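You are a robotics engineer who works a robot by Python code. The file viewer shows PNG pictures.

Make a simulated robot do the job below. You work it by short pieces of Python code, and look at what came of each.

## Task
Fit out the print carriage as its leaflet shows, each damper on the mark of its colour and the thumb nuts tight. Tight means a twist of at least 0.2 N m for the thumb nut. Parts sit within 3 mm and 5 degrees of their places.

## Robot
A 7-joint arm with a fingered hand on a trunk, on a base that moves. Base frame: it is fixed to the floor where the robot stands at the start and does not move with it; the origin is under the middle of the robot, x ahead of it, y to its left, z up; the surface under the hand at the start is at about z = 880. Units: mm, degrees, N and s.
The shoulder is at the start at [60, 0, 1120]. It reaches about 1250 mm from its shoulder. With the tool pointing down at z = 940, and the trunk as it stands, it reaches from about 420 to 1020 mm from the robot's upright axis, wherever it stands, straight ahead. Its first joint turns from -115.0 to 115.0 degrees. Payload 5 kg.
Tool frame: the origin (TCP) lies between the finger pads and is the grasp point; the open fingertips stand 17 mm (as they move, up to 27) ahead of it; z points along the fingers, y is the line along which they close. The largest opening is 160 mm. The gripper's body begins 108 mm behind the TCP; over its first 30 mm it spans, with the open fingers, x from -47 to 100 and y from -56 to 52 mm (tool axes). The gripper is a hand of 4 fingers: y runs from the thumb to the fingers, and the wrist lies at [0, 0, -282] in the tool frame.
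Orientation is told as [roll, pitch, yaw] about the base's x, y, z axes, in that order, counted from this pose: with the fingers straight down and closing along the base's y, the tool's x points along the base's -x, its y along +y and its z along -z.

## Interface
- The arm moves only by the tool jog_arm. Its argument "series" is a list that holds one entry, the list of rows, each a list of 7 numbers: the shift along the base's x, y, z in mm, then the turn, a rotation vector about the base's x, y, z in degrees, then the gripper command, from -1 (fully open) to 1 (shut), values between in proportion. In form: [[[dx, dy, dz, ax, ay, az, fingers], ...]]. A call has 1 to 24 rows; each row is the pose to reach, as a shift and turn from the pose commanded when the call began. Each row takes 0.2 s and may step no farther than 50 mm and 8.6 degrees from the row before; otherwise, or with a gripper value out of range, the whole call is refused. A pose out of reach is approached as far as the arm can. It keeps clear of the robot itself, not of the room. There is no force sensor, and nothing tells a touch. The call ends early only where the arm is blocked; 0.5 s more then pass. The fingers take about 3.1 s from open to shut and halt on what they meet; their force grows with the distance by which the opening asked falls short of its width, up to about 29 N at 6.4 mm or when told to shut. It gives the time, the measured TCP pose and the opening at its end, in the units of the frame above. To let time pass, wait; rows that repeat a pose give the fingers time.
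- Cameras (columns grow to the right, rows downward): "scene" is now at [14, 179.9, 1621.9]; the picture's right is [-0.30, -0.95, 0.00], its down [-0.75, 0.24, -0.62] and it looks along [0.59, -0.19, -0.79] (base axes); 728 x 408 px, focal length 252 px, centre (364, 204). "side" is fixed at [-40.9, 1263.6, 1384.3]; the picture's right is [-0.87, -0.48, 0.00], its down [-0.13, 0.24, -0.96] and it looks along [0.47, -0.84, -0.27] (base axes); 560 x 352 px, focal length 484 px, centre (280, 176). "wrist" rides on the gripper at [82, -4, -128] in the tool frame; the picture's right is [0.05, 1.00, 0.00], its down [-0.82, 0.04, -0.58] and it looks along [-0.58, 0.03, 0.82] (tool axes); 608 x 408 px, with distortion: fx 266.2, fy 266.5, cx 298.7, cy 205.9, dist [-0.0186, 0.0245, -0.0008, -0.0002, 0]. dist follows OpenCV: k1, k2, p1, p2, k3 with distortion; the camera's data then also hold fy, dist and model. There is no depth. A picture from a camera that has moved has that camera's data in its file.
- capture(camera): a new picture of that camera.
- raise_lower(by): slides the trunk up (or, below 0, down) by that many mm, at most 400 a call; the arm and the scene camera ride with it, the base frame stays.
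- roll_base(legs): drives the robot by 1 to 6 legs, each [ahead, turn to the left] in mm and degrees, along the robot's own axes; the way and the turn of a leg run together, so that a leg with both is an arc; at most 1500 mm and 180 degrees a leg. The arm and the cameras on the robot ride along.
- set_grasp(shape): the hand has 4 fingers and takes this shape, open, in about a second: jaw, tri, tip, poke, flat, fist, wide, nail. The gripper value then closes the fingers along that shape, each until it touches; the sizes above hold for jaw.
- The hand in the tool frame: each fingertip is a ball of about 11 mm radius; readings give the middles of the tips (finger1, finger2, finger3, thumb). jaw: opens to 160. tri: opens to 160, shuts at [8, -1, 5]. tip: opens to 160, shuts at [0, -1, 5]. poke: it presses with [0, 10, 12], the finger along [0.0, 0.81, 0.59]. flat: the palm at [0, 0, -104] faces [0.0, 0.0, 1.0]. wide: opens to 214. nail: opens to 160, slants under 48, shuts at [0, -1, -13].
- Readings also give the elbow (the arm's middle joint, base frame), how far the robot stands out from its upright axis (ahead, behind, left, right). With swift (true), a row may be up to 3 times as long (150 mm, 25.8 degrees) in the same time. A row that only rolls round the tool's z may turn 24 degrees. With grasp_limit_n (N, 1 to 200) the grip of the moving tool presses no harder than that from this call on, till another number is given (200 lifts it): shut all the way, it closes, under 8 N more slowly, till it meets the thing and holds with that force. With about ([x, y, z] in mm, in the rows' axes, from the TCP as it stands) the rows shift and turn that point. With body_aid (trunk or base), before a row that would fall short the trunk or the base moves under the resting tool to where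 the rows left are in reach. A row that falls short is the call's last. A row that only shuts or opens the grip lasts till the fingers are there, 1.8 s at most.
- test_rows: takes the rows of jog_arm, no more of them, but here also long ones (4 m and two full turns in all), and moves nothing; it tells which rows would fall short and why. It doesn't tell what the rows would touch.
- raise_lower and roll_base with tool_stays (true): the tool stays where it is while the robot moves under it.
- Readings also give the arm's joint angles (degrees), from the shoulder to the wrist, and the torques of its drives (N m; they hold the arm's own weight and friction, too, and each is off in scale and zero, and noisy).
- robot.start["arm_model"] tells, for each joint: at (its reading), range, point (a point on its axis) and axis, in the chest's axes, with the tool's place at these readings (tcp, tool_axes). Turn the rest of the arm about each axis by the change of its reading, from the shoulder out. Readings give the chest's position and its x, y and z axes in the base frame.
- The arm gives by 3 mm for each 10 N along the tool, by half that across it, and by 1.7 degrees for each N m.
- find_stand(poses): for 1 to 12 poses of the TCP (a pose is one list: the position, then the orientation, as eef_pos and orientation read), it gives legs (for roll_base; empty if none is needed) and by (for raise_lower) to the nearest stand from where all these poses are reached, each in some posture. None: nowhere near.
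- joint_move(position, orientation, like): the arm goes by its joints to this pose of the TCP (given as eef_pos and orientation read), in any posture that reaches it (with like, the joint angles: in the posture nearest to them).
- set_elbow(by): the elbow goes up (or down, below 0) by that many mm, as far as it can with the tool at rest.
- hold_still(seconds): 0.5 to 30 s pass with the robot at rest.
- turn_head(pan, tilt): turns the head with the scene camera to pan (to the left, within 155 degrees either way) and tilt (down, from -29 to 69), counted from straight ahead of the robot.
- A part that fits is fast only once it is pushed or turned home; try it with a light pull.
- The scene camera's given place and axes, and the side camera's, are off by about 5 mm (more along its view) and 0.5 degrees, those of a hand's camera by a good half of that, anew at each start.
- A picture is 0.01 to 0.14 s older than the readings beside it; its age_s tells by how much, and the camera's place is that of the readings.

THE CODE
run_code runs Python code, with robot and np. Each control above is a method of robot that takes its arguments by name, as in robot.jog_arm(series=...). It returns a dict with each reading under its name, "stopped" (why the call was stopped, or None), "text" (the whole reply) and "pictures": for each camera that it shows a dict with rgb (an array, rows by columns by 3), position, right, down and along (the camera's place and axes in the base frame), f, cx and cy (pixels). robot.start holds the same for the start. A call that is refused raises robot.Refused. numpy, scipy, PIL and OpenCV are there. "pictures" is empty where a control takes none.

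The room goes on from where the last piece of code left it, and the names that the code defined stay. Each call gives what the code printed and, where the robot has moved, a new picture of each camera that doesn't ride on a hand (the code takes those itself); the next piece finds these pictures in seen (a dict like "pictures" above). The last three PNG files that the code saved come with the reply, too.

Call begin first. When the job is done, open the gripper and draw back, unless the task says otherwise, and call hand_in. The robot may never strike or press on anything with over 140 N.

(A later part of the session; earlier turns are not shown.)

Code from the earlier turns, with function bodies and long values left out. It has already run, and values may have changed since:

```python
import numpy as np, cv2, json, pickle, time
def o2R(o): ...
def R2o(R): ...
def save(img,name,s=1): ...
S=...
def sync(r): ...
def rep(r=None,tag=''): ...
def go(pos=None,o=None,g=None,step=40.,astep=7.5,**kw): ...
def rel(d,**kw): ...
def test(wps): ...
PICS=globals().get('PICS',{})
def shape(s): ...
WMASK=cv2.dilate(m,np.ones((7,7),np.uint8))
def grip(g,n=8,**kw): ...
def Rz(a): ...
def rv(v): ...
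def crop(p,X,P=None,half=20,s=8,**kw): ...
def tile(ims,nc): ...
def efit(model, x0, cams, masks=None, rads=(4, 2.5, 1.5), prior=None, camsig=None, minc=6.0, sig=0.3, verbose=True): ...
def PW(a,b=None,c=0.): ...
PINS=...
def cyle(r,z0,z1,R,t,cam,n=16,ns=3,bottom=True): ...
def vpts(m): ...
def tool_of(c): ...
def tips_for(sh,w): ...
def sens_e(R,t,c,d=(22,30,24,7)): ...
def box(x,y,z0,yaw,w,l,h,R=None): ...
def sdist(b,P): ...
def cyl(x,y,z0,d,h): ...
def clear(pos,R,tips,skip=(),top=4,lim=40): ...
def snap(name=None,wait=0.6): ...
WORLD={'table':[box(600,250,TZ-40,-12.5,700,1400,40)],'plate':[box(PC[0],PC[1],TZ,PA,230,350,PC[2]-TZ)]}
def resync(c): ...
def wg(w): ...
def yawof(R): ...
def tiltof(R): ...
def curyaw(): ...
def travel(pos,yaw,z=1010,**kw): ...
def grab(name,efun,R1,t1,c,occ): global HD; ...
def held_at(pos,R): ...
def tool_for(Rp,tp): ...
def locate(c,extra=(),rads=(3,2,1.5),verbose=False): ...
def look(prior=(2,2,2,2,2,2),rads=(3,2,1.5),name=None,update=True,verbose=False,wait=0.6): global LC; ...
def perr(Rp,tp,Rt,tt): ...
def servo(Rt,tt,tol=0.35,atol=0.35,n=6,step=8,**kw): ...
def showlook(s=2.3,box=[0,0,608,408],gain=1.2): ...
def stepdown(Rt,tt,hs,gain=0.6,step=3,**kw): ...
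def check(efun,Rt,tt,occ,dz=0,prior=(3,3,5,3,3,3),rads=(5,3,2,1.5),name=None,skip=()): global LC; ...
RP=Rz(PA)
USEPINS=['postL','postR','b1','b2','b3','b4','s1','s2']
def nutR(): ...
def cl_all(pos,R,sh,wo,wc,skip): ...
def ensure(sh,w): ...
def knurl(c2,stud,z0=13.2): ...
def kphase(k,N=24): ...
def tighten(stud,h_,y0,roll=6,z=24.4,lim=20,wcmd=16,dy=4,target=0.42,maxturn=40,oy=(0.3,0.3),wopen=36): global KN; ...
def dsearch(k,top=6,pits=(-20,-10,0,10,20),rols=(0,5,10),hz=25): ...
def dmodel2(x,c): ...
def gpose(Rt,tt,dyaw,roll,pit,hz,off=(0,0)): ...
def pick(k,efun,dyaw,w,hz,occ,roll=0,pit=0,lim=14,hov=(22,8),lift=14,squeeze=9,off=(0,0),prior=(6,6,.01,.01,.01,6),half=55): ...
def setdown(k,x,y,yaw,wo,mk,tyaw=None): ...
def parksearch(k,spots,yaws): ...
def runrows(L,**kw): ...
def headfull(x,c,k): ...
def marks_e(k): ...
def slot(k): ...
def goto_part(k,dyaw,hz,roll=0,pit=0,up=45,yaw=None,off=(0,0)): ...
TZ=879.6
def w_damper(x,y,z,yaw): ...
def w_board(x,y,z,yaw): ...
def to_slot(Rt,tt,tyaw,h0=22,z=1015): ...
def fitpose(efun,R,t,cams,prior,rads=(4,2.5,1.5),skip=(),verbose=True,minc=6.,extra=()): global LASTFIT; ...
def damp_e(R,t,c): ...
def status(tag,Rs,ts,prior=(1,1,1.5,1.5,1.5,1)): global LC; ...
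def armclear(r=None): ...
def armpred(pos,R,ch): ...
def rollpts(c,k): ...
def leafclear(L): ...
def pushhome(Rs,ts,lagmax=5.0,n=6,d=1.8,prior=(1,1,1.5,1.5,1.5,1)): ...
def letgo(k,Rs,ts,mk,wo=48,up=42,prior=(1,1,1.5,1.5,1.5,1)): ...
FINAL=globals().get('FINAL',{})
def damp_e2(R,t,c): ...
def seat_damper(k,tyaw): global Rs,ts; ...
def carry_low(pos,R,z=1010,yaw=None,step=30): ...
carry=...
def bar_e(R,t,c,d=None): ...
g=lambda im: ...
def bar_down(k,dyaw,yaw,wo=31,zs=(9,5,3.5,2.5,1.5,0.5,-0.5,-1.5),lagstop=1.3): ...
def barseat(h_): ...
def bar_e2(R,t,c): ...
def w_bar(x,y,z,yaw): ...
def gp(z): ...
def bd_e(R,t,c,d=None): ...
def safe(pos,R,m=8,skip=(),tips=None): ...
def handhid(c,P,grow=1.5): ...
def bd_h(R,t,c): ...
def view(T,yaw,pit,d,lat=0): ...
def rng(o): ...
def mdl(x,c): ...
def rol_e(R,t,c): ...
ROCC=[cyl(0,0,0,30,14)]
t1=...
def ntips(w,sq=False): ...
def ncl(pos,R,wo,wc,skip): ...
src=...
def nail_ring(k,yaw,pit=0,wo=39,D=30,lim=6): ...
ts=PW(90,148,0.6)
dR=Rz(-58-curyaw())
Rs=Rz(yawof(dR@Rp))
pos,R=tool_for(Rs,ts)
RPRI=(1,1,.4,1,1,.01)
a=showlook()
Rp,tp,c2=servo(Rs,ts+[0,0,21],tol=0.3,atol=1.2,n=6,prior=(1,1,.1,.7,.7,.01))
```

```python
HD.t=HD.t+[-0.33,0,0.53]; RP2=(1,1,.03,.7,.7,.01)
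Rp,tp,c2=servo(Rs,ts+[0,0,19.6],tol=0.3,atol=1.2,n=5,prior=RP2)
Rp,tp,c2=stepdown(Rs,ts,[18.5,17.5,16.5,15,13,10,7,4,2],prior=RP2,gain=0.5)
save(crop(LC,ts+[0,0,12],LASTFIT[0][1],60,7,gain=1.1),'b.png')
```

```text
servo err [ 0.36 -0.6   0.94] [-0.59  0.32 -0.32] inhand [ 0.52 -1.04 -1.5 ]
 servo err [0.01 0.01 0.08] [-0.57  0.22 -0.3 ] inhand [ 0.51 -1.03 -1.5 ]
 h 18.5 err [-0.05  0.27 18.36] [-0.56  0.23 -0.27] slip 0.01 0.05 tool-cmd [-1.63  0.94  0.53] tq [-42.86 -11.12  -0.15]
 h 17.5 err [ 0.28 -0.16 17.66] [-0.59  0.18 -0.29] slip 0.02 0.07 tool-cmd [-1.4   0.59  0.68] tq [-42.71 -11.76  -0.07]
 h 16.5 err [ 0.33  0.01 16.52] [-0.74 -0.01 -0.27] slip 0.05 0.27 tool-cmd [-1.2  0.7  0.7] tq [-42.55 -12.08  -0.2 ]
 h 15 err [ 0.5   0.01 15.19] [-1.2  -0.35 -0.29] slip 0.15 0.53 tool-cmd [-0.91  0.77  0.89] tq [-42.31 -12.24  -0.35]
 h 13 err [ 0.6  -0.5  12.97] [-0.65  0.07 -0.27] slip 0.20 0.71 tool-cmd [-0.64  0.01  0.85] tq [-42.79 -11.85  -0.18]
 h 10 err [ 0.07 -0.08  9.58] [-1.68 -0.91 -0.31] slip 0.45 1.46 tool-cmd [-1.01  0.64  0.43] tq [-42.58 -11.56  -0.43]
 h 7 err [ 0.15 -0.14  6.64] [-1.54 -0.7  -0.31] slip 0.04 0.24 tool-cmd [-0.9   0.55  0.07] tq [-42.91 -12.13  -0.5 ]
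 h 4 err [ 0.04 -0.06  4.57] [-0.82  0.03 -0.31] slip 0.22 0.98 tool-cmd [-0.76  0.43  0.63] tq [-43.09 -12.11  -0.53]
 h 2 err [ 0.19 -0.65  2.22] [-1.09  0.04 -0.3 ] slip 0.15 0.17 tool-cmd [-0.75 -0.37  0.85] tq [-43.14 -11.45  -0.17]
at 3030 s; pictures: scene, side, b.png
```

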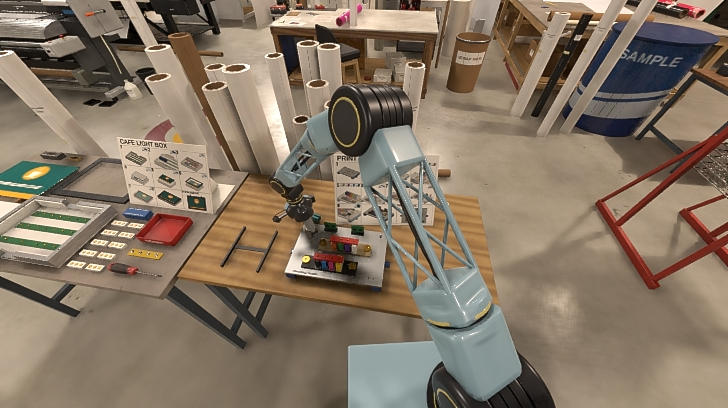

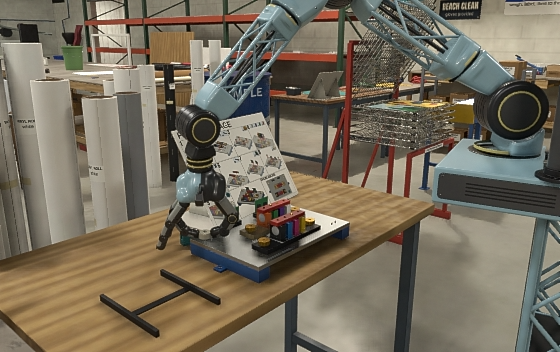

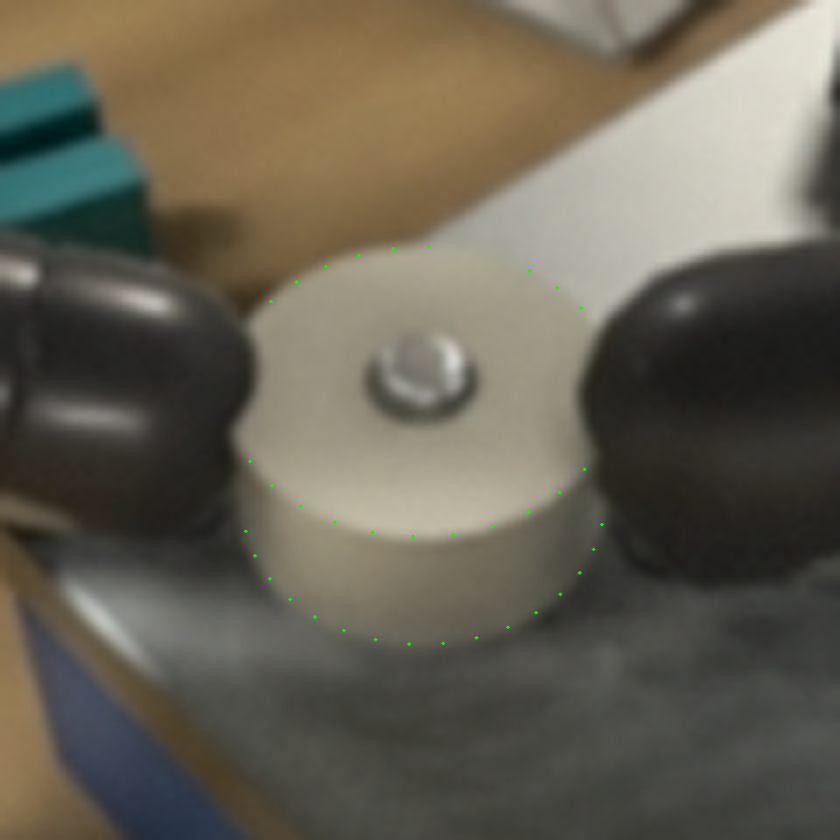

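```python
src='''
def rol_e2(R,t,c): return cyle(14.92,0,13.7,R,t,c,n=32,ns=4)
def finish_ring(k,pin,yaw):
    HD.e=rol_e2; PR=(.4,.4,1.5,.7,.7,.01); l0=(tool_of(LC)[0]-S.pos)[2]
    Rp,tp=pushhome(Rs,ts,lagmax=l0+2.0,n=5,d=1.4,prior=PR); ims=[crop(LC,ts+[0,0,10],LASTFIT[0][1],50,4,gain=1.1)]
    lag=tool_of(LC)[0]-S.pos; rel([0,0,max(0,lag[2]-l0+0.6)],step=2); grip(wg(37),4); status(' open',Rs,ts,PR); rel([0,0,30],step=6)
    check(rol_e2,Rs,ts,ROCC,prior=PR,rads=(3,2,1.5)); ims.append(crop(LC,ts+[0,0,10],LASTFIT[0][1],50,4,gain=1.1))
    WORLD[k]=[cyl(*ts,30,14)]; FINAL[k]=(rol_e2,Rs.copy(),ts.copy()); USEPINS.remove(pin)
    R=o2R([0,0,yaw]); P=ts+[0,0,13.7]-R@[0,-0.8,-0.8]; go(P+[0,0,14],R,astep=4); grip(wg(10),5)
    for i in range(2):
        c2=locate(snap()); e=tool_of(c2)[0]-(P+[0,0,14]); print(' over',e,S.last['fingertips'][1],S.last['fingertips'][3])
        if np.hypot(e[0],e[1])>0.7: go(S.pos-0.8*e*[1,1,0],step=3)
    c2=locate(snap()); z0=tool_of(c2)[0][2]; zc=S.pos[2]; tq0=c2['tq']; rel([0,0,P[2]+2-z0],step=4); c=snap(); ims.append(crop(c,ts+[0,0,10],None,50,4,gain=1.1))
    rel([0,0,-9],step=2.5); c2=locate(snap()); print(' pressed: tool above roller top %.2f'%(tool_of(c2)[0][2]-ts[2]-13.7),'dtq',(c2['tq']-tq0)[[1,3]],S.last['fingertips'][1],S.last['fingertips'][3]); ims.append(crop(c2,ts+[0,0,10],None,50,4,gain=1.1))
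    rel([0,0,26],step=6); grip(wg(39),4); check(rol_e2,Rs,ts,ROCC,prior=PR,rads=(3,2,1.5),skip=[k]); ims.append(crop(LC,ts+[0,0,10],LASTFIT[0][1],50,4,gain=1.1)); save(tile(ims,3),'b.png')
'''
open('h31.py','w').write(src); exec(src)
finish_ring('rolL','postL',-58); rep()
```

```text
push part [ 0.19 -0.26  1.12] [-0.7   0.12 -0.  ] tool h -0.70 lag [-0.47 -0.31  0.81] tq [-42.81 -11.76] 24.0
 push part [ 0.19 -0.02  0.75] [-0.56  0.54 -0.  ] tool h -1.29 lag [-0.45 -0.09  1.61] tq [-40.79 -10.36] 24.4
 push part [ 0.12 -0.06  0.63] [-0.54  0.52  0.  ] tool h -1.91 lag [-0.67 -0.17  2.39] tq [-38.65  -8.72] 24.6
 push part [ 0.17 -0.01  0.68] [-0.55  0.55 -0.  ] tool h -2.04 lag [-0.51 -0.17  3.32] tq [-37.83 -10.13] 25.0
 open part [0.21 0.1  0.7 ] [-0.11  0.22  0.  ] tool h -0.42 lag [-0.53  0.08  1.87] tq [-42.41 -10.57] 36.1
check [-0.14  0.13  0.97] [-0.4   0.26 -0.  ]
 over [-0.78  0.46  1.84] [0.2, 14.4, -11.5] [0.5, -17.6, -14.3]
 over [-0.77  0.45  1.81] [0.2, 14.4, -11.5] [0.5, -17.6, -14.3]
 pressed: tool above roller top -1.70 dtq [10.23  4.14] [0.1, 15.4, -12.3] [-0.4, -16.6, -13.9]
check [ 0.24 -0.14  0.26] [-0.29  0.49 -0.  ]
 t 3053.5 pos [641.9, 396.9, 949.4] ori [-0.2, -0.1, -58.1] w 36.9 stop None q [-16.9, 48.5, 24.3, 92.5, -25.9, 44.9, 20.4]
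at 3054 s; pictures: scene, side, b.png
```

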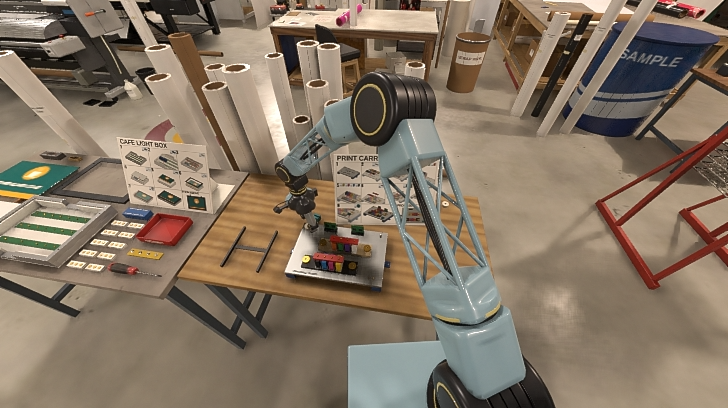

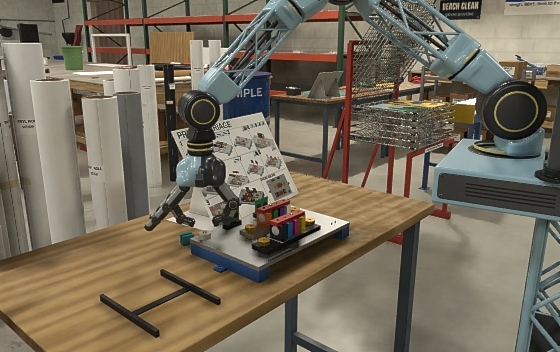

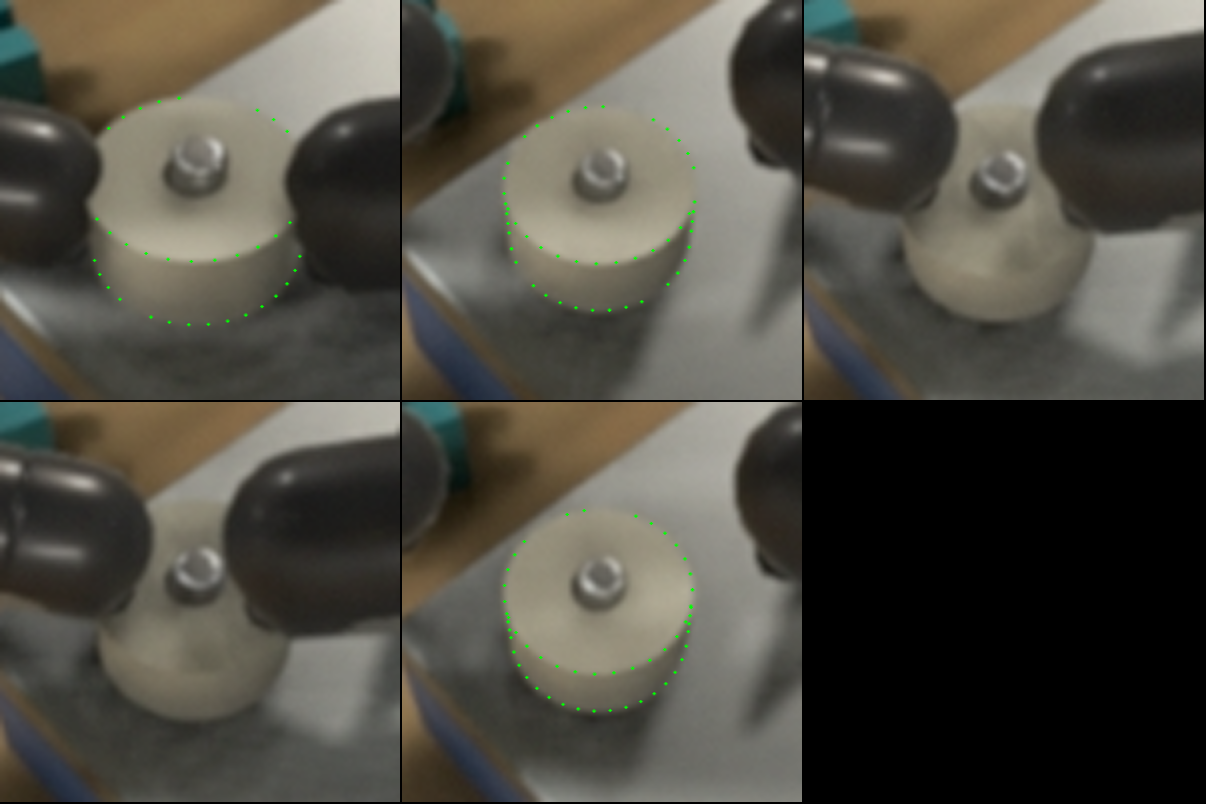

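```python
go([S.pos[0],S.pos[1],1020],step=15); go([560,300,1050]); travel([520,0,1050],-150,z=1050); travel([600,-280,1030],-240,z=1030); rep()
r=robot.set_elbow(by=300); sync(r); rep()
t=WORLD['w1'][0]['t']; R=o2R([0,0,-240])@rv([0,-6,0]); print(ncl(t+[0,0,-1],R,40,27,('w1','table')),armpred(t+[0,0,-1],R,S.last['chest position']))
tt_=test([(t+[0,-50,100],R),(t+[0,0,40],R),(t+[0,0,-3],R)]); print(tt_); assert 'short' not in tt_
go(t+[0,-50,100],R,step=20); print(armclear()); go(t+[0,-10,60],R,step=15); print(armclear())
nail_ring('w1',-240,pit=-6); rep(); print(armclear())
```

```text
t 3062.4 pos [600.0, -279.8, 1030.3] ori [-0.4, -0.4, 119.6] w 37.4 stop None q [12.5, 32.7, -17.6, 107.8, 15.0, 41.9, 111.3]
 t 3063.1 pos [599.2, -280.8, 1031.9] ori [-0.4, -0.2, 119.9] w 37.4 stop None q [12.5, 32.6, -17.6, 107.8, 14.9, 41.7, 111.2]
(33.4, 'leaflet', 3) (786, 37.6)
every row is in reach
fingertips at the last pose, as now bent (base frame): [[675.0, -299.0, 886.0], [741.0, -227.0, 888.0], [645.0, -248.0, 892.0], [795.0, -196.0, 890.0]]
122.2
67.8
 err [-1.38 -0.5   0.15] ring [ 766.85 -211.64  879.6 ]
 err [-0.02  0.05  0.  ] ring [ 766.03 -212.57  879.6 ]
 z 8 tool 9.14 ring in tool [ 1.84 -0.09  8.71] tq [-46.15 -12.24]
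 z 3 tool 3.35 ring in tool [ 1.24 -0.12  2.74] tq [-46.86 -12.43]
 z 0.5 tool 1.18 ring in tool [ 0.97 -0.03  0.65] tq [-46.26 -12.01]
 z -1 tool -0.20 ring in tool [ 0.75 -0.08 -0.62] tq [-44.62 -11.44]
 z -2 tool -0.03 ring in tool [ 0.74 -0.74 -0.6 ] tq [-44.16 -11.76]
 z -3 tool 0.05 ring in tool [ 0.6  -1.03 -0.68] tq [-42.67 -10.64]
24.2 [[29.8, 120.1, -10.8], [0.6, 19.2, -13.0], [-30.3, 111.9, -3.7], [0.2, -26.9, -14.3]]
in hand [ 0.8  -1.45 -1.44] tilt [-0.66  0.58] [ 764.82 -213.31  880.8 ]
lifted  [ 0.82 -1.41 -1.47] tilt [-0.68  0.36] [ 765.51 -213.2   887.15] 23.6
SLIP
 t 3082.8 pos [764.1, -213.2, 885.6] ori [1.2, -5.7, 119.8] w 23.6 stop None q [8.8, 56.9, -13.5, 80.9, 19.1, 49.6, 119.9]
35.3
at 3083 s; pictures: scene, side, b.png
```

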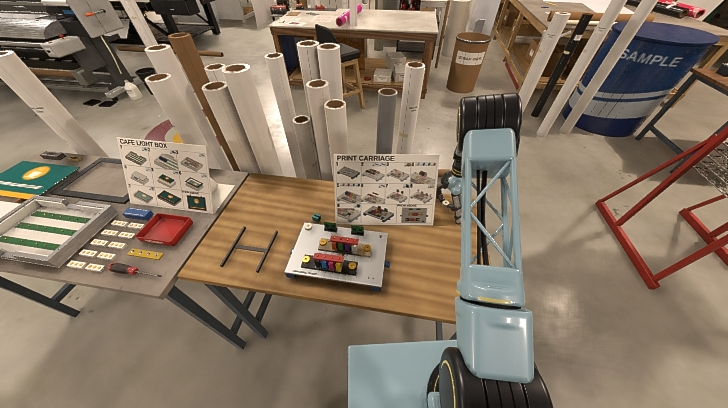

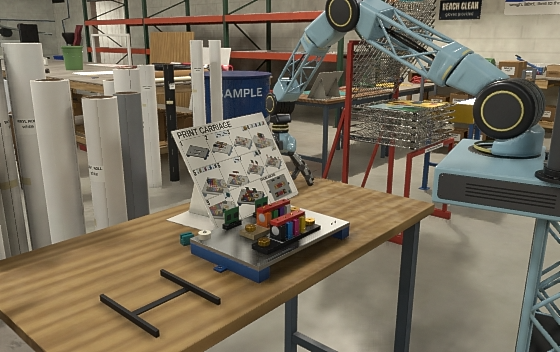

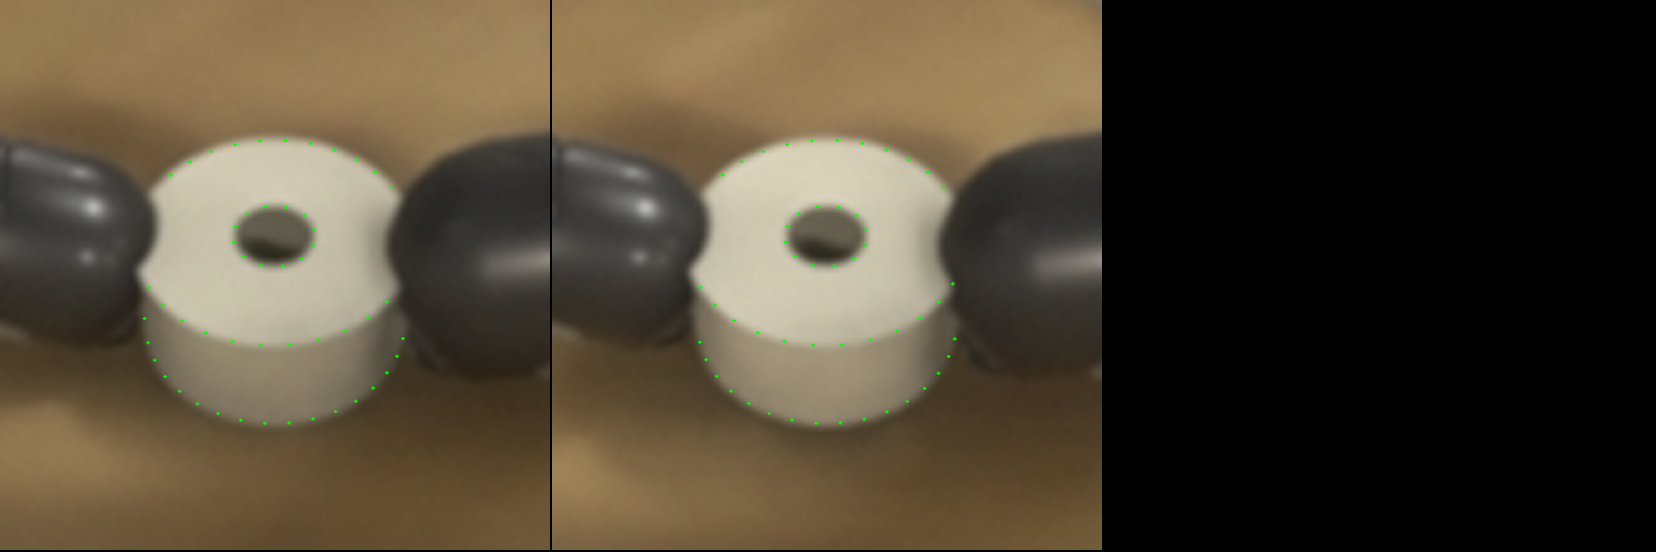

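```python
rel([0,0,14],step=4); c=snap(); R1,t1=fitpose(rol_e,*held_at(*tool_of(c)),[c],[2,2,.03,2,2,.01],skip=[],verbose=False); grab('w1',rol_e,R1,t1,c,ROCC); print(HD.t,tiltof(R1),S.last['gripper_width'])
go(S.pos+[0,-15,50],step=10); go([720,-270,1000],step=15); go([580,-240,1020],step=20); go([545,-20,1030],step=20)
ts=PW(90,-148,0.6); Rp,tp=held_at(S.pos,S.R); dR=Rz(-232-curyaw()); Rs=Rz(yawof(dR@Rp)); pos,R=tool_for(Rs,ts); print(R2o(R),clear(pos,R,S.last['fingertips'],top=6),S.last['fingertips'])
print('idle to plate',sdist(WORLD['plate'][0],np.array(S.last['fingertips'])[[0,2]]@R.T+pos)-12, clear(pos,R,ntips(37),top=4,skip=['plate']))
carry(pos+[0,0,36],R,z=1030,yaw=-232)
Rp,tp,c2=look(prior=(1,1,.03,1,1,.01)); print(*perr(Rp,tp,Rs,ts),HD.t); a=showlook()
Rp,tp,c2=servo(Rs,ts+[0,0,21],tol=0.3,atol=1.2,n=6,prior=RP2); save(a,'a.png'); save(crop(LC,ts+[0,0,22],LASTFIT[0][1],60,7,gain=1.1),'b.png'); rep()
```

```text
[ 0.83 -1.39 -1.48] [-0.03 -0.46] 23.6
[  0.4   -6.22 127.96] [(0.4, 'plate', 1), (7.0, 'pin_postR', 1), (21.6, 'table', 0), (22.6, 'bdR', 3), (34.4, 'pin_b4', 3)] [[30.3, 96.3, 3.6], [-0.2, 20.7, -12.1], [-30.1, 94.4, 4.9], [0.2, -26.9, -14.3]]
idle to plate [54.52 14.53] [(14.2, 'pin_postR', 3), (21.3, 'bdR', 3), (33.1, 'pin_b4', 3), (39.1, 'table', 3)]
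[ 1.68  0.82 34.02] [ 0.31 -0.29 -0.15] [ 0.92 -1.45 -1.49]
 servo err [ 1.64  0.82 13.03] [ 0.35 -0.21 -0.16] inhand [ 0.92 -1.45 -1.49]
 servo err [ 0.13 -0.23  0.17] [ 0.44 -0.21 -0.15] inhand [ 0.89 -1.46 -1.49]
 t 3098.7 pos [575.9, 108.1, 939.4] ori [0.1, -6.2, 127.8] w 23.2 stop None q [-14.6, 35.5, -7.0, 118.4, 18.5, 30.9, 134.4]
at 3099 s; pictures: scene, side, a.png, b.png
```

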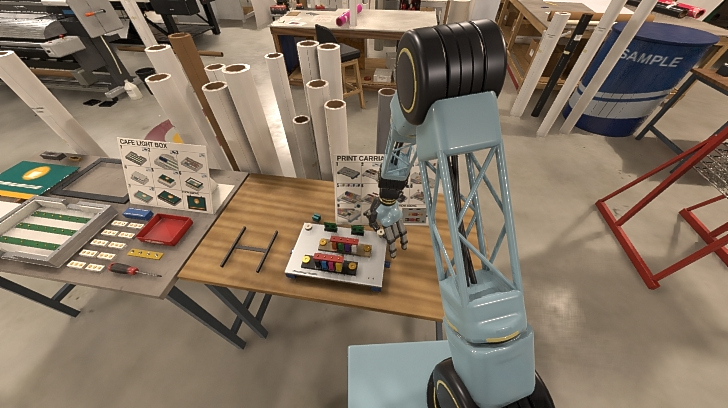

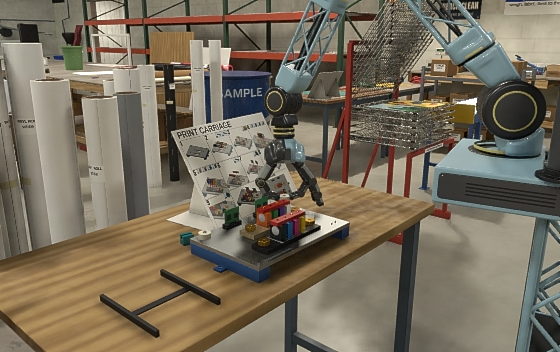

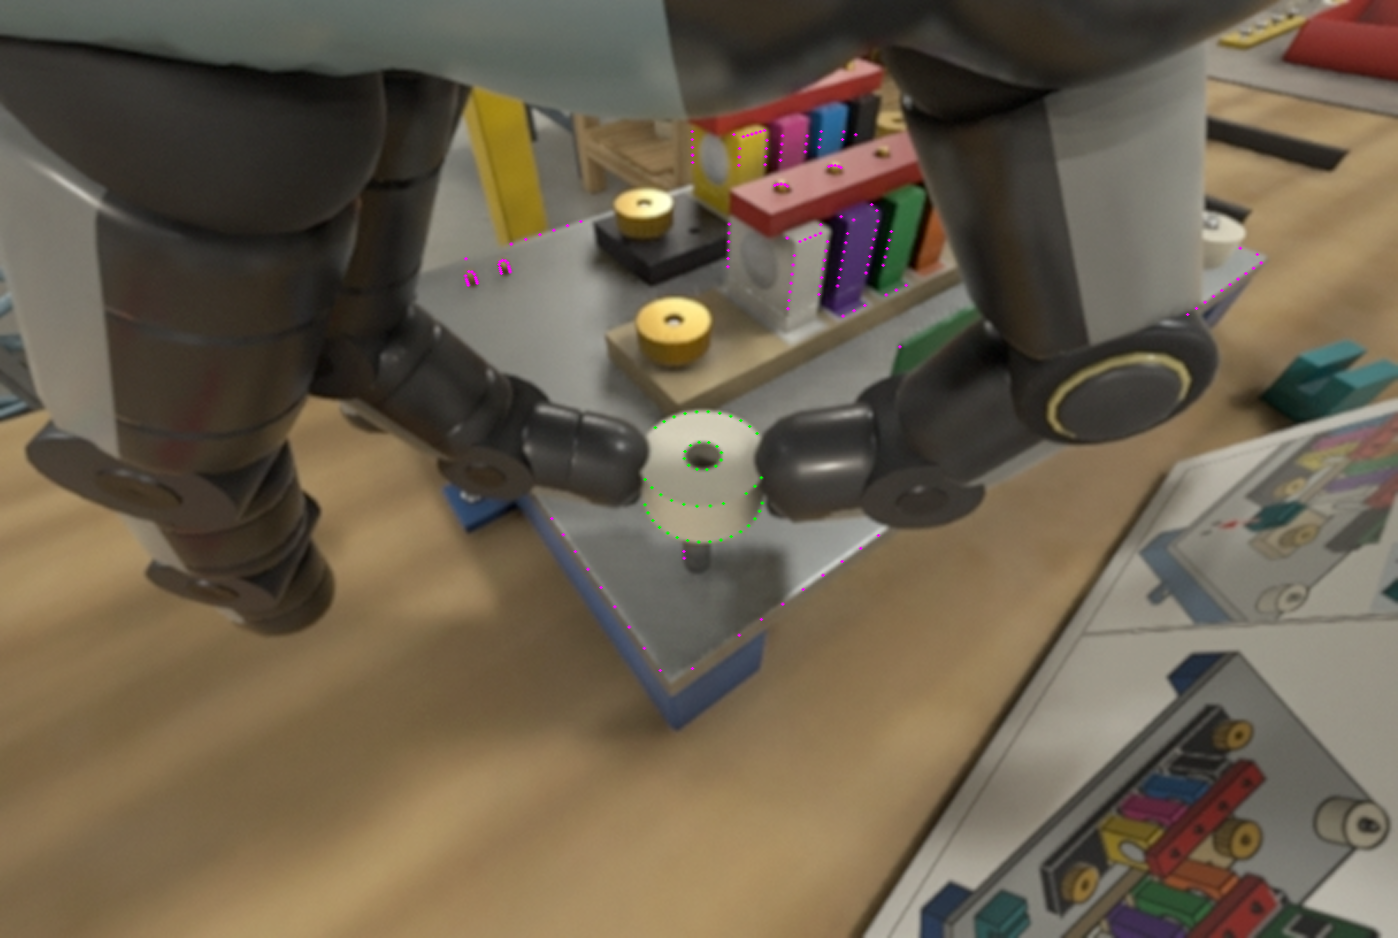

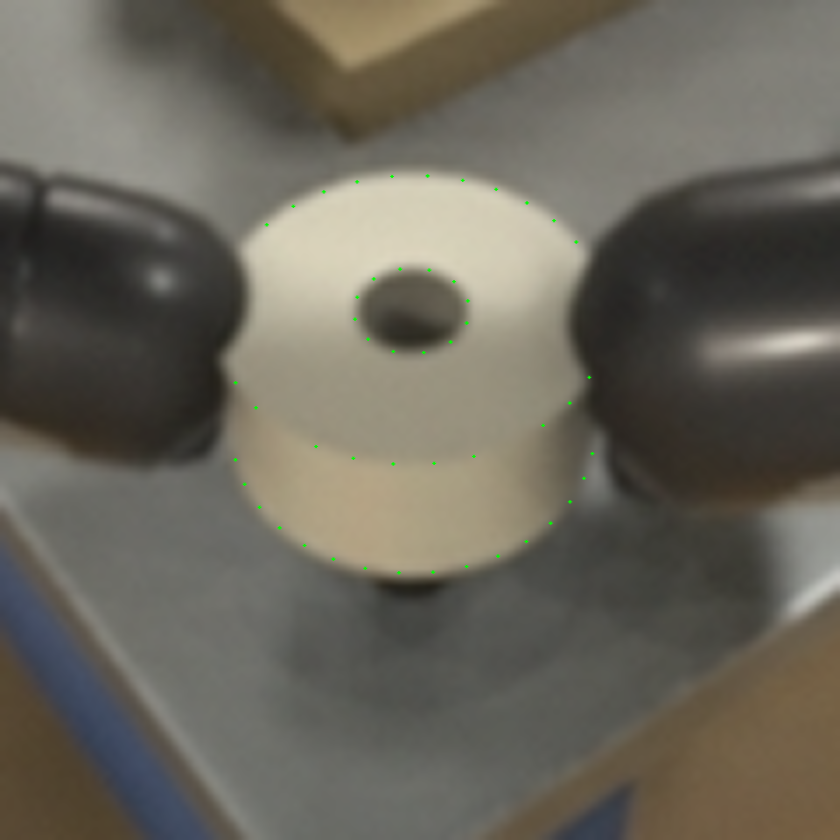

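```python
Rp,tp,c2=servo(Rs,ts+[0,0,19.6],tol=0.3,atol=1.2,n=5,prior=RP2)
Rp,tp,c2=stepdown(Rs,ts,[18.5,17.5,16.5,15,13,10,7,4,2],prior=RP2,gain=0.5); e,an=perr(Rp,tp,Rs,ts)
save(crop(LC,ts+[0,0,12],LASTFIT[0][1],60,6,gain=1.1),'a.png')
if e[2]<3.2 and abs(an[:2]).max()<3: finish_ring('rolR','postR',-232)
rep()
```

```text
servo err [ 0.17 -0.24  1.63] [ 0.43 -0.16 -0.14] inhand [ 0.88 -1.44 -1.5 ]
 servo err [0.03 0.9  0.37] [ 0.38 -0.14 -0.13] inhand [ 0.89 -1.45 -1.5 ]
 servo err [-0.65 -0.04  0.09] [ 0.4 -0.1 -0.1] inhand [ 0.88 -1.45 -1.5 ]
 servo err [ 0.42 -0.78 -0.05] [ 0.38 -0.08 -0.13] inhand [ 0.89 -1.44 -1.5 ]
 servo err [-0.6   0.18 -0.21] [ 0.42 -0.16 -0.13] inhand [ 0.89 -1.45 -1.51]
 servo err [-0.6   0.14 -0.22] [ 0.34 -0.12 -0.13] inhand [ 0.89 -1.44 -1.51]
 h 18.5 err [ 0.43  0.46 19.04] [ 0.34 -0.09 -0.12] slip 0.01 0.01 tool-cmd [ 1.33  1.14 -1.24] tq [-34.09  -8.88   0.02]
 h 17.5 err [-0.66  0.5  17.34] [ 0.37 -0.12 -0.15] slip 0.00 0.03 tool-cmd [ 0.54  1.58 -1.41] tq [-33.34  -9.29   0.06]
 h 16.5 err [-0.15  0.21 16.62] [ 0.51  0.04 -0.16] slip 0.07 0.23 tool-cmd [ 0.77  1.48 -1.3 ] tq [-33.95  -8.58   0.03]
 h 15 err [-0.    0.19 15.44] [ 0.42  0.02 -0.14] slip 0.05 0.12 tool-cmd [ 0.87  1.6  -0.86] tq [-34.25  -8.42   0.04]
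 h 13 err [ 0.1  -0.31 13.28] [ 0.86  0.34 -0.15] slip 0.16 0.57 tool-cmd [ 0.92  1.02 -0.58] tq [-33.79  -9.24   0.  ]
 h 10 err [ 0.02 -0.21  9.36] [ 0.73  0.19 -0.17] slip 0.06 0.19 tool-cmd [ 0.89  1.04 -1.22] tq [-34.5   -9.29  -0.04]
 h 7 err [-0.08 -0.41  7.24] [ 1.24  0.57 -0.17] slip 0.28 0.66 tool-cmd [ 0.85  0.49 -0.98] tq [-34.25  -9.03  -0.15]
 h 4 err [ 0.14 -0.39  3.94] [ 1.01  0.02 -0.15] slip 0.32 0.60 tool-cmd [ 0.79  0.53 -1.04] tq [-34.75  -8.44   0.11]
 h 2 err [ 0.21 -0.35  2.11] [ 0.89 -0.17 -0.16] slip 0.02 0.24 tool-cmd [ 0.89  0.37 -0.93] tq [-34.85  -8.16   0.06]
 push part [-0.11 -0.43  0.3 ] [0.33 0.22 0.  ] tool h -1.04 lag [ 0.71  0.23 -1.28] tq [-34.48  -8.71] 23.2
 push part [-0.08 -0.3   0.19] [0.36 0.26 0.  ] tool h -1.19 lag [ 0.73  0.42 -0.02] tq [-34.76  -8.65] 23.2
 push part [ 0.03 -0.02  0.01] [ 0.66 -0.06  0.  ] tool h -1.74 lag [1.1  0.72 0.83] tq [-32.9   -8.18] 24.0
 push part [ 0.16 -0.01 -0.11] [ 0.46 -0.01  0.  ] tool h -2.13 lag [1.31 0.81 1.28] tq [-31.57  -7.62] 24.7
 open part [-0.13  0.18 -0.14] [ 0.45  0.11 -0.  ] tool h -0.56 lag [1.18 0.95 0.04] tq [-32.96  -8.17] 37.1
check [-0.2   0.22 -0.47] [0.08 0.61 0.  ]
 over [ 1.15  1.11 -1.08] [0.3, 16.3, -11.5] [0.8, -18.4, -13.7]
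 over [ 0.21  0.33 -0.11] [0.3, 16.3, -11.5] [0.8, -18.4, -13.7]
 pressed: tool above roller top -4.31 dtq [6.25 2.73] [-0.7, 12.2, -15.0] [-0.4, -15.2, -16.7]
check [-0.03  0.09 -0.5 ] [0.26 0.46 0.  ]
 t 3137.5 pos [575.6, 107.3, 951.2] ori [0.1, -0.1, 127.9] w 38.0 stop None q [-21.2, 33.6, -11.7, 120.4, 14.2, 27.5, 140.6]
at 3138 s; pictures: scene, side, a.png, b.png
```

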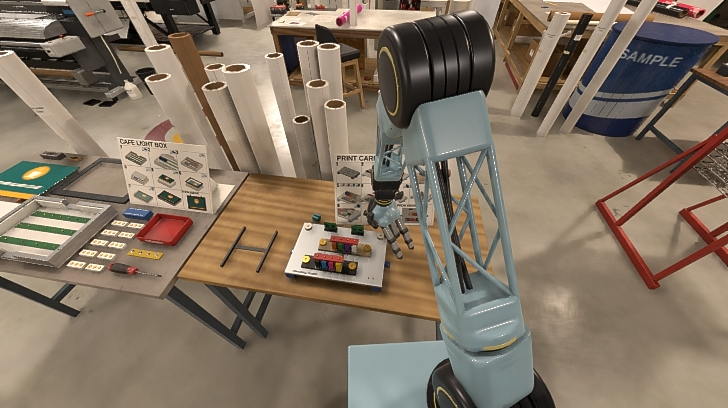

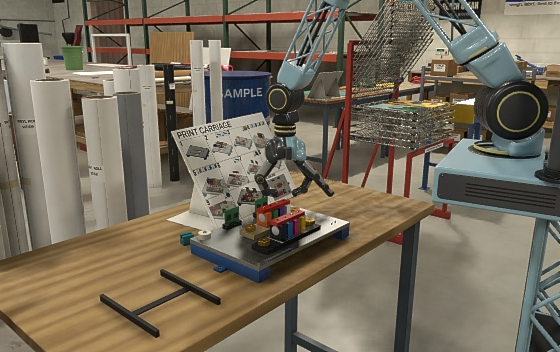

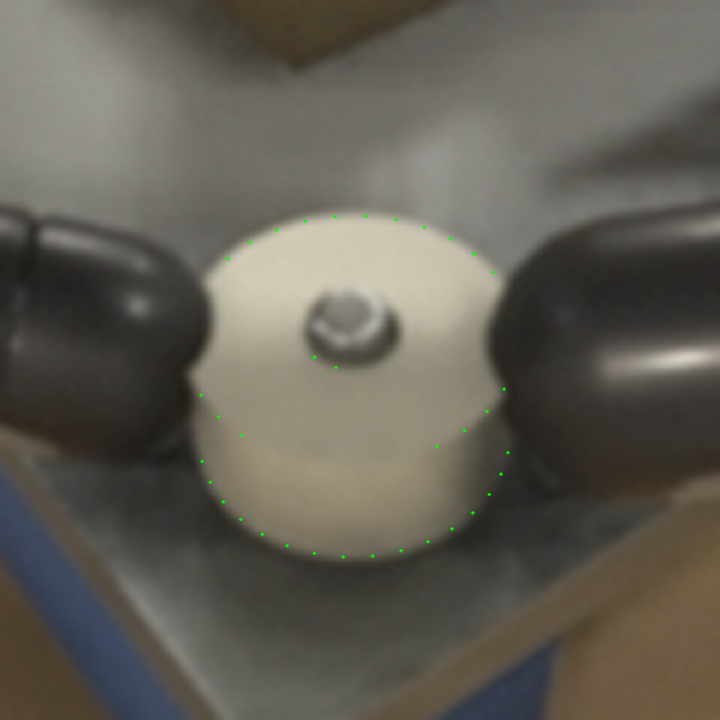

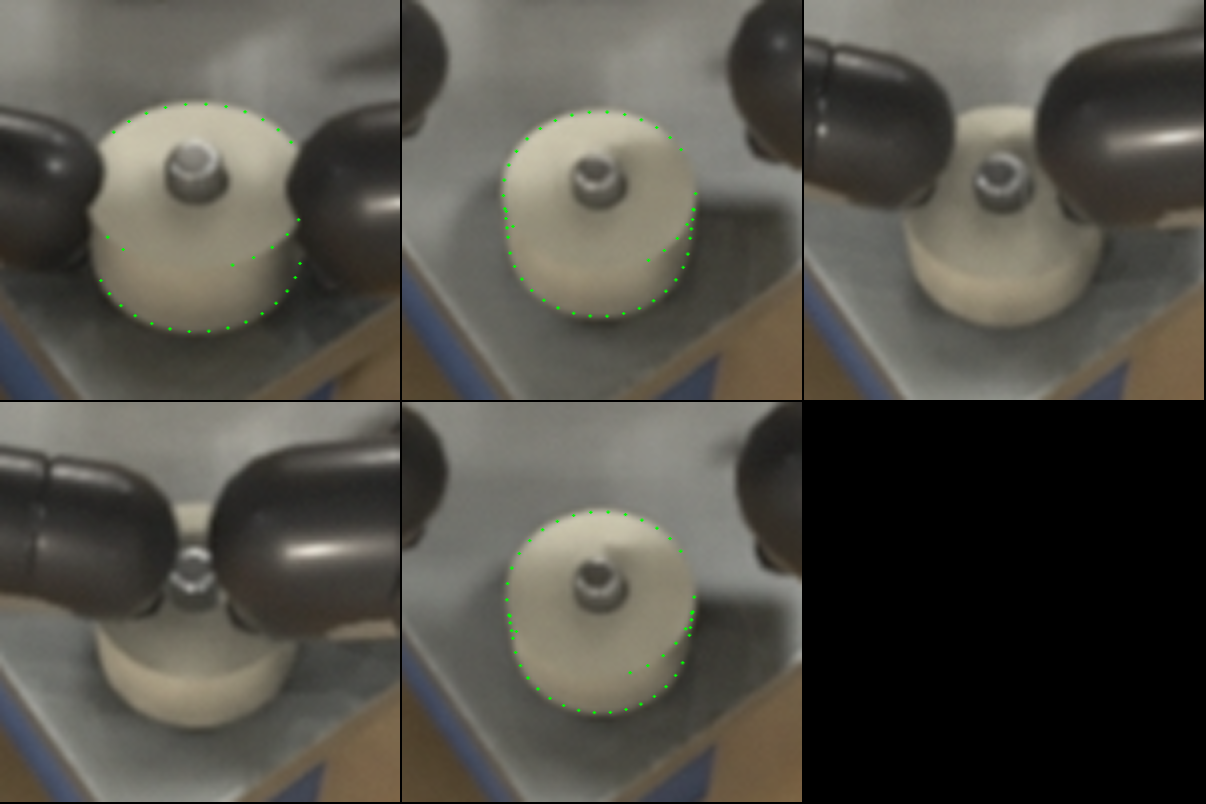

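```python
go([S.pos[0],S.pos[1],1030],step=15); go([530,100,1050]); travel([520,200,1060],-100,z=1060); shape('wide'); go([600,400,1060]); 
t_=WORLD['sens'][0]['t']; CB=[]
for yaw,pit,d in ((-28,-10,245),(-75,-15,215),(-118,-15,205),(-170,-15,225),(-208,-10,230)):
    pos,R=view(t_+[0,0,13],yaw,pit,d)
    try: cl=safe(pos,R,m=14); ap=armpred(pos,R,S.last['chest position']); print(yaw,pos,cl,ap)
    except RuntimeError as ex: print(yaw,'skip',ex); continue
    if ap[1]<25 or 'short' in test([(pos+[0,0,60],R),(pos,R)]): print('skip arm'); continue
    try: carry(pos,R,z=1040,yaw=yaw)
    except RuntimeError as ex: print('guard',ex); break
    c=snap(wait=0.7); c['mask']=WMASK; CB.append(c)
go([S.pos[0],S.pos[1],1040])
b=WORLD['sens'][0]
def mdl(x,c): return sens_e(Rz(x[2]),np.r_[x[:2],TZ],c,x[3:])
x,cc,sd,E=efit(mdl,np.r_[b['t'][:2],b['yaw'],23.7,29.6,25.7,5.8],CB,[WMASK]*len(CB),prior=[3,3,3,1,1,1,1],camsig=(0.7,0.08)); print(x,sd)
save(tile([crop(c,t_+[0,0,13],None,34,6,gain=1.5) for c in cc]+[crop(c,t_+[0,0,13],vpts(mdl(x,c)),34,6,gain=1.5) for c in cc],len(cc)),'a.png'); rep()
```

```text
-28 skip too near: [(11.4, 'bdL', 3), (26.9, 'orange', 3), (30.2, 'bar_tan', 3), (30.7, 'tan', 3)]
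-75 skip too near: [(9.9, 'plate', 3), (19.7, 'rolL', 3), (25.7, 'pin_postL', 3), (37.9, 'table', 0)]
-118 [737.04 412.77 918.47] [(31.6, 'table', 0), (36.5, 'plate', 3)] (877, 151.5)
-170 skip too near: [(3.8, 'leaflet', 2)]
-208 skip too near: [(-13.4, 'leaflet', 4)]
fit n [42] med [0.17]
[715.52 374.95 -27.89  23.89  29.55  26.09   6.19] [0.82 1.04 0.41 0.22 0.57 0.42 0.18]
 t 3153.0 pos [739.4, 414.8, 1041.3] ori [0.1, -14.8, -118.2] w 213.0 stop None q [-30.4, 57.0, 5.9, 57.6, -12.0, 78.9, 65.9]
at 3153 s; pictures: scene, side, a.png
```

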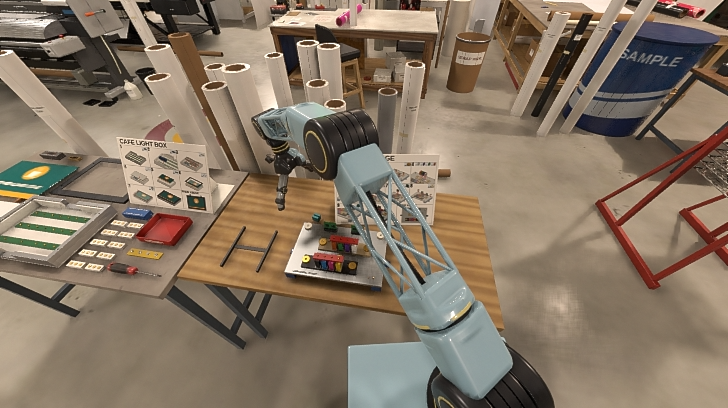

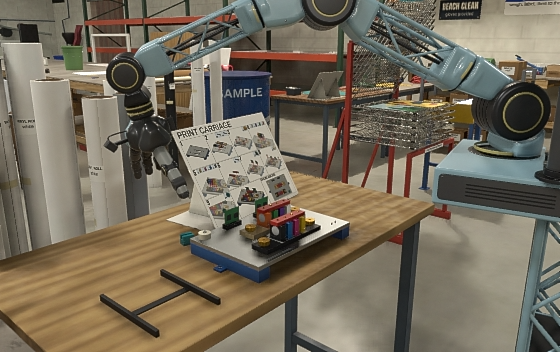

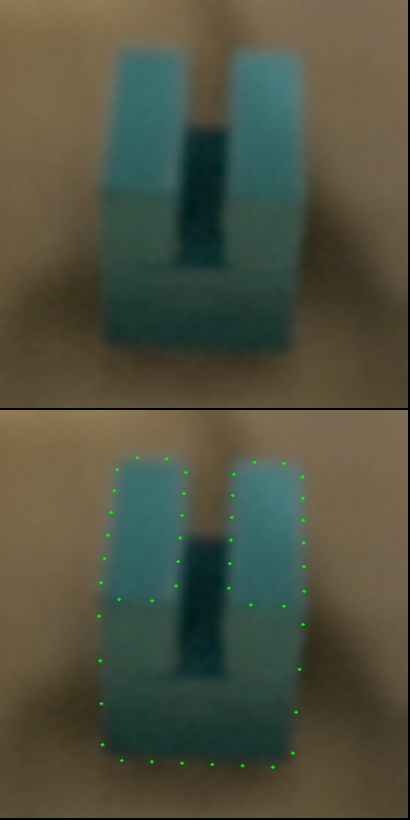

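```python
SD=(23.85,29.7,25.9,6.1)
def sen_e(R,t,c): return sens_e(R,t,c,SD)
WORLD['sens']=[box(x[0],x[1],TZ,x[2],24,30,26)]; b=WORLD['sens'][0]; o=[]
for dy,w in ((-90,24),(90,24),(0,30),(180,30)):
  for pit in (-15,-10,-5,0,5,10,15):
    for rol in (0,3,6):
        pos,R=gpose(b['R'],b['t'],dy,rol,pit,18); cl=cl_all(pos,R,'tip',w+12,w-3,('sens','table')); ct=cl_all(pos,R,'tip',w+12,w-3,('sens',))
        o.append((cl,ct[0],dy,round(b['yaw']+dy),pit,rol,armpred(pos,R,S.last['chest position'])))
for dy in (-90,90,0,180):
    for q in sorted([q for q in o if q[2]==dy],key=lambda q:-min(q[0][0],15)+0.1*abs(q[4])+0.1*q[5])[:4]: print(q)
for dy,w in ((-90,24),(90,24),(0,30),(180,30)):
    pos,R=gpose(RP,PW(-90,-135,0.6),dy,0,0,18); print('seat',dy,cl_all(pos,R,'tip',w+10,w-3,('plate','pin_s1','pin_s2')),pos)
# leaflet pictures
lb=WORLD['leaflet'][0]; ims=[]
for k in ('L0','L1','L2','L3','L4','L5','L6','L7'):
    p=PICS[k]; ims.append(cv2.resize(np.ascontiguousarray(p['rgb'][::-1,::-1]),None,fx=0.7,fy=0.7,interpolation=cv2.INTER_AREA))
save(tile(ims,4),'a.png')
```

```text
((-0.1, 'plate', 3), -0.1, -90, -118, -5, 0, (799, 103.7))
((-0.7, 'rolL', 3), -0.7, -90, -118, 0, 0, (778, 97.5))
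((0.2, 'plate', 3), 0.2, -90, -118, -10, 0, (820, 112.3))
((0.4, 'plate', 3), -1.7, -90, -118, -15, 0, (842, 122.9))
((-16.2, 'plate', 0), -16.2, 90, 62, 15, 6, (857, 100.4))
((-18.8, 'plate', 0), -18.8, 90, 62, 10, 6, (837, 87.7))
((-21.4, 'plate', 0), -21.4, 90, 62, 5, 6, (816, 77.5))
((-21.0, 'plate', 0), -21.0, 90, 62, 15, 3, (849, 111.4))
((21.5, 'leaflet', 3), 6.0, 0, -28, 0, 0, (778, 97.2))
((19.3, 'leaflet', 3), 5.7, 0, -28, 0, 3, (766, 94.8))
((24.3, 'plate', 3), 3.4, 0, -28, -5, 0, (765, 118.3))
((17.8, 'leaflet', 3), 3.4, 0, -28, 5, 0, (792, 75.1))
((-15.1, 'leaflet', 0), -15.1, 180, 152, -5, 6, (817, 83.8))
((-15.6, 'leaflet', 0), -15.6, 180, 152, 0, 6, (804, 105.1))
((-16.1, 'plate', 2), -16.1, 180, 152, 0, 3, (791, 100.8))
((-15.8, 'leaflet', 0), -15.8, 180, 152, -5, 3, (805, 79.0))
seat -90 (-14.9, 'nut_sTR', 0) [403.93 159.09 942.76]
seat 90 (40, '', 0) [404.52 158.96 942.76]
seat 0 (-18.9, 'yellow', 2) [404.16 158.73 942.76]
seat 180 (11.6, 'blk', 3) [404.29 159.32 942.76]
at 3153 s; pictures: a.png
```

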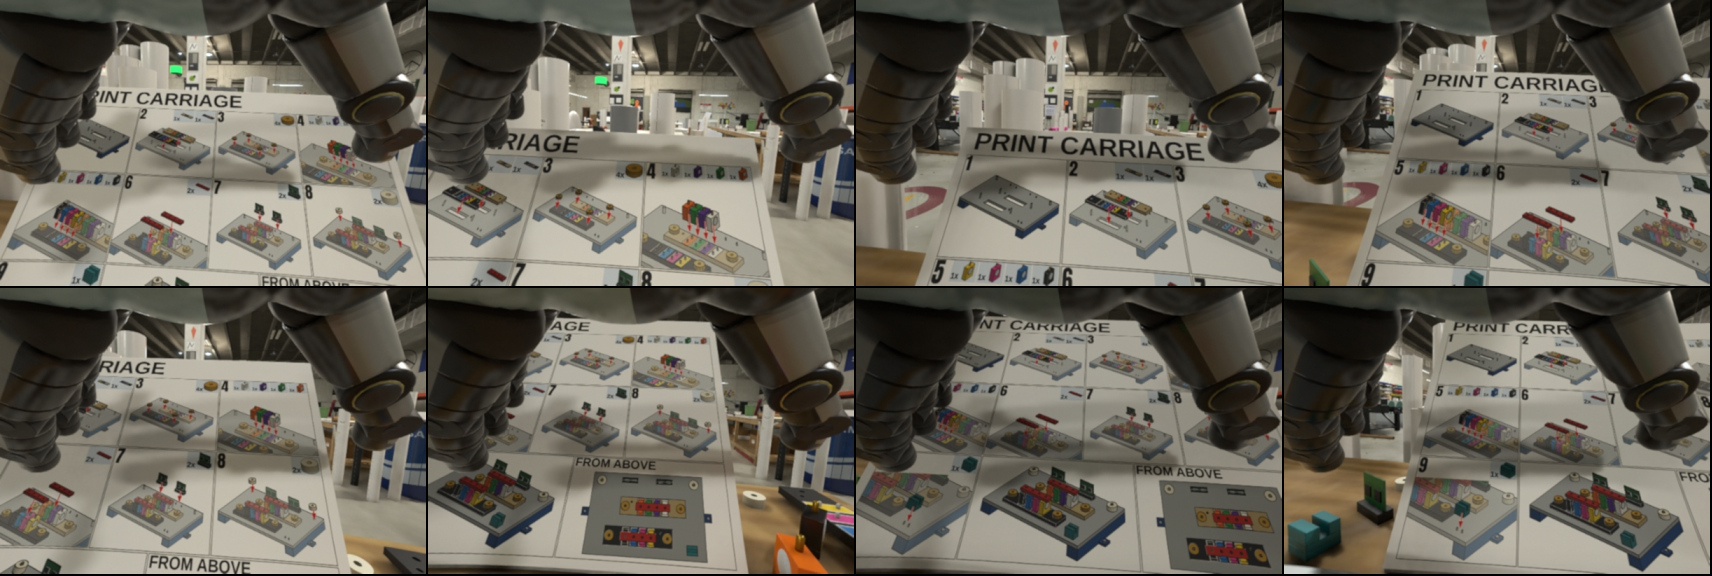

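```python
g=lambda im:(255*(im/255.)**(1/1.5)).astype(np.uint8)
f=lambda k,x0,y0,x1,y1,s:cv2.resize(g(np.ascontiguousarray(PICS[k]['rgb'][::-1,::-1][y0:y1,x0:x1])),None,fx=s,fy=s,interpolation=cv2.INTER_CUBIC)
save(tile([f('L7',200,240,340,380,4),f('L5',280,270,420,405,4),f('L5',50,270,190,405,4)],3),'a.png')
go([690,400,1040],[0,0,-100]); ensure('tip',42); grip(wg(42),5); travel([690,395,1030],-28,z=1030)
pos,R=gpose(b['R'],b['t'],0,0,0,18); print([clear(pos+[0,0,h],R,S.last['fingertips'],skip=['sens','table'],top=2) for h in (90,50,25,0)])
goto_part('sens',0,18,up=50,yaw=-28); print(armclear())
SOCC=[box(0,0,0,0,24,30,26)]
R1,t1=pick('sens',sen_e,0,29,18,SOCC,lim=15,lift=14); rep()
```

```text
[[], [(39.8, 'leaflet', 3)], [(30.4, 'leaflet', 3), (33.0, 'plate', 3)], [(21.2, 'leaflet', 3), (27.3, 'plate', 3)]]
 t 3164.5 pos [716.8, 376.1, 951.9] ori [-0.1, 0.0, -28.0] w 42.8 stop None q [-11.7, 53.8, 28.0, 82.7, -29.4, 51.0, -13.5]
120.5
 at [715.83 375.14 879.6 ] -28.2 n 43
 at [715.91 375.26 879.6 ] -27.9 n 37
 at [715.32 374.59 879.6 ] -28.4 n 39
 grip pose err [-0.58  0.17  1.08]
grip 26.2 [[29.6, 98.9, 2.9], [0.3, 20.9, 6.1], [-30.4, 99.1, 1.7], [-0.5, -25.2, 4.4]]
in hand [-0.18 -0.51 21.79] tilt [ 0.53 -1.93] yaw -28.5
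lifted  [-0.04 -0.3  21.5 ] tilt [ 0.92 -2.53] yaw -27.9 26.1
 t 3173.9 pos [716.4, 374.8, 914.0] ori [0.5, 0.1, -28.5] w 26.1 stop None q [-12.3, 56.3, 26.7, 82.7, -29.8, 47.8, -12.9]
at 3174 s; pictures: scene, side, a.png, b.png
```

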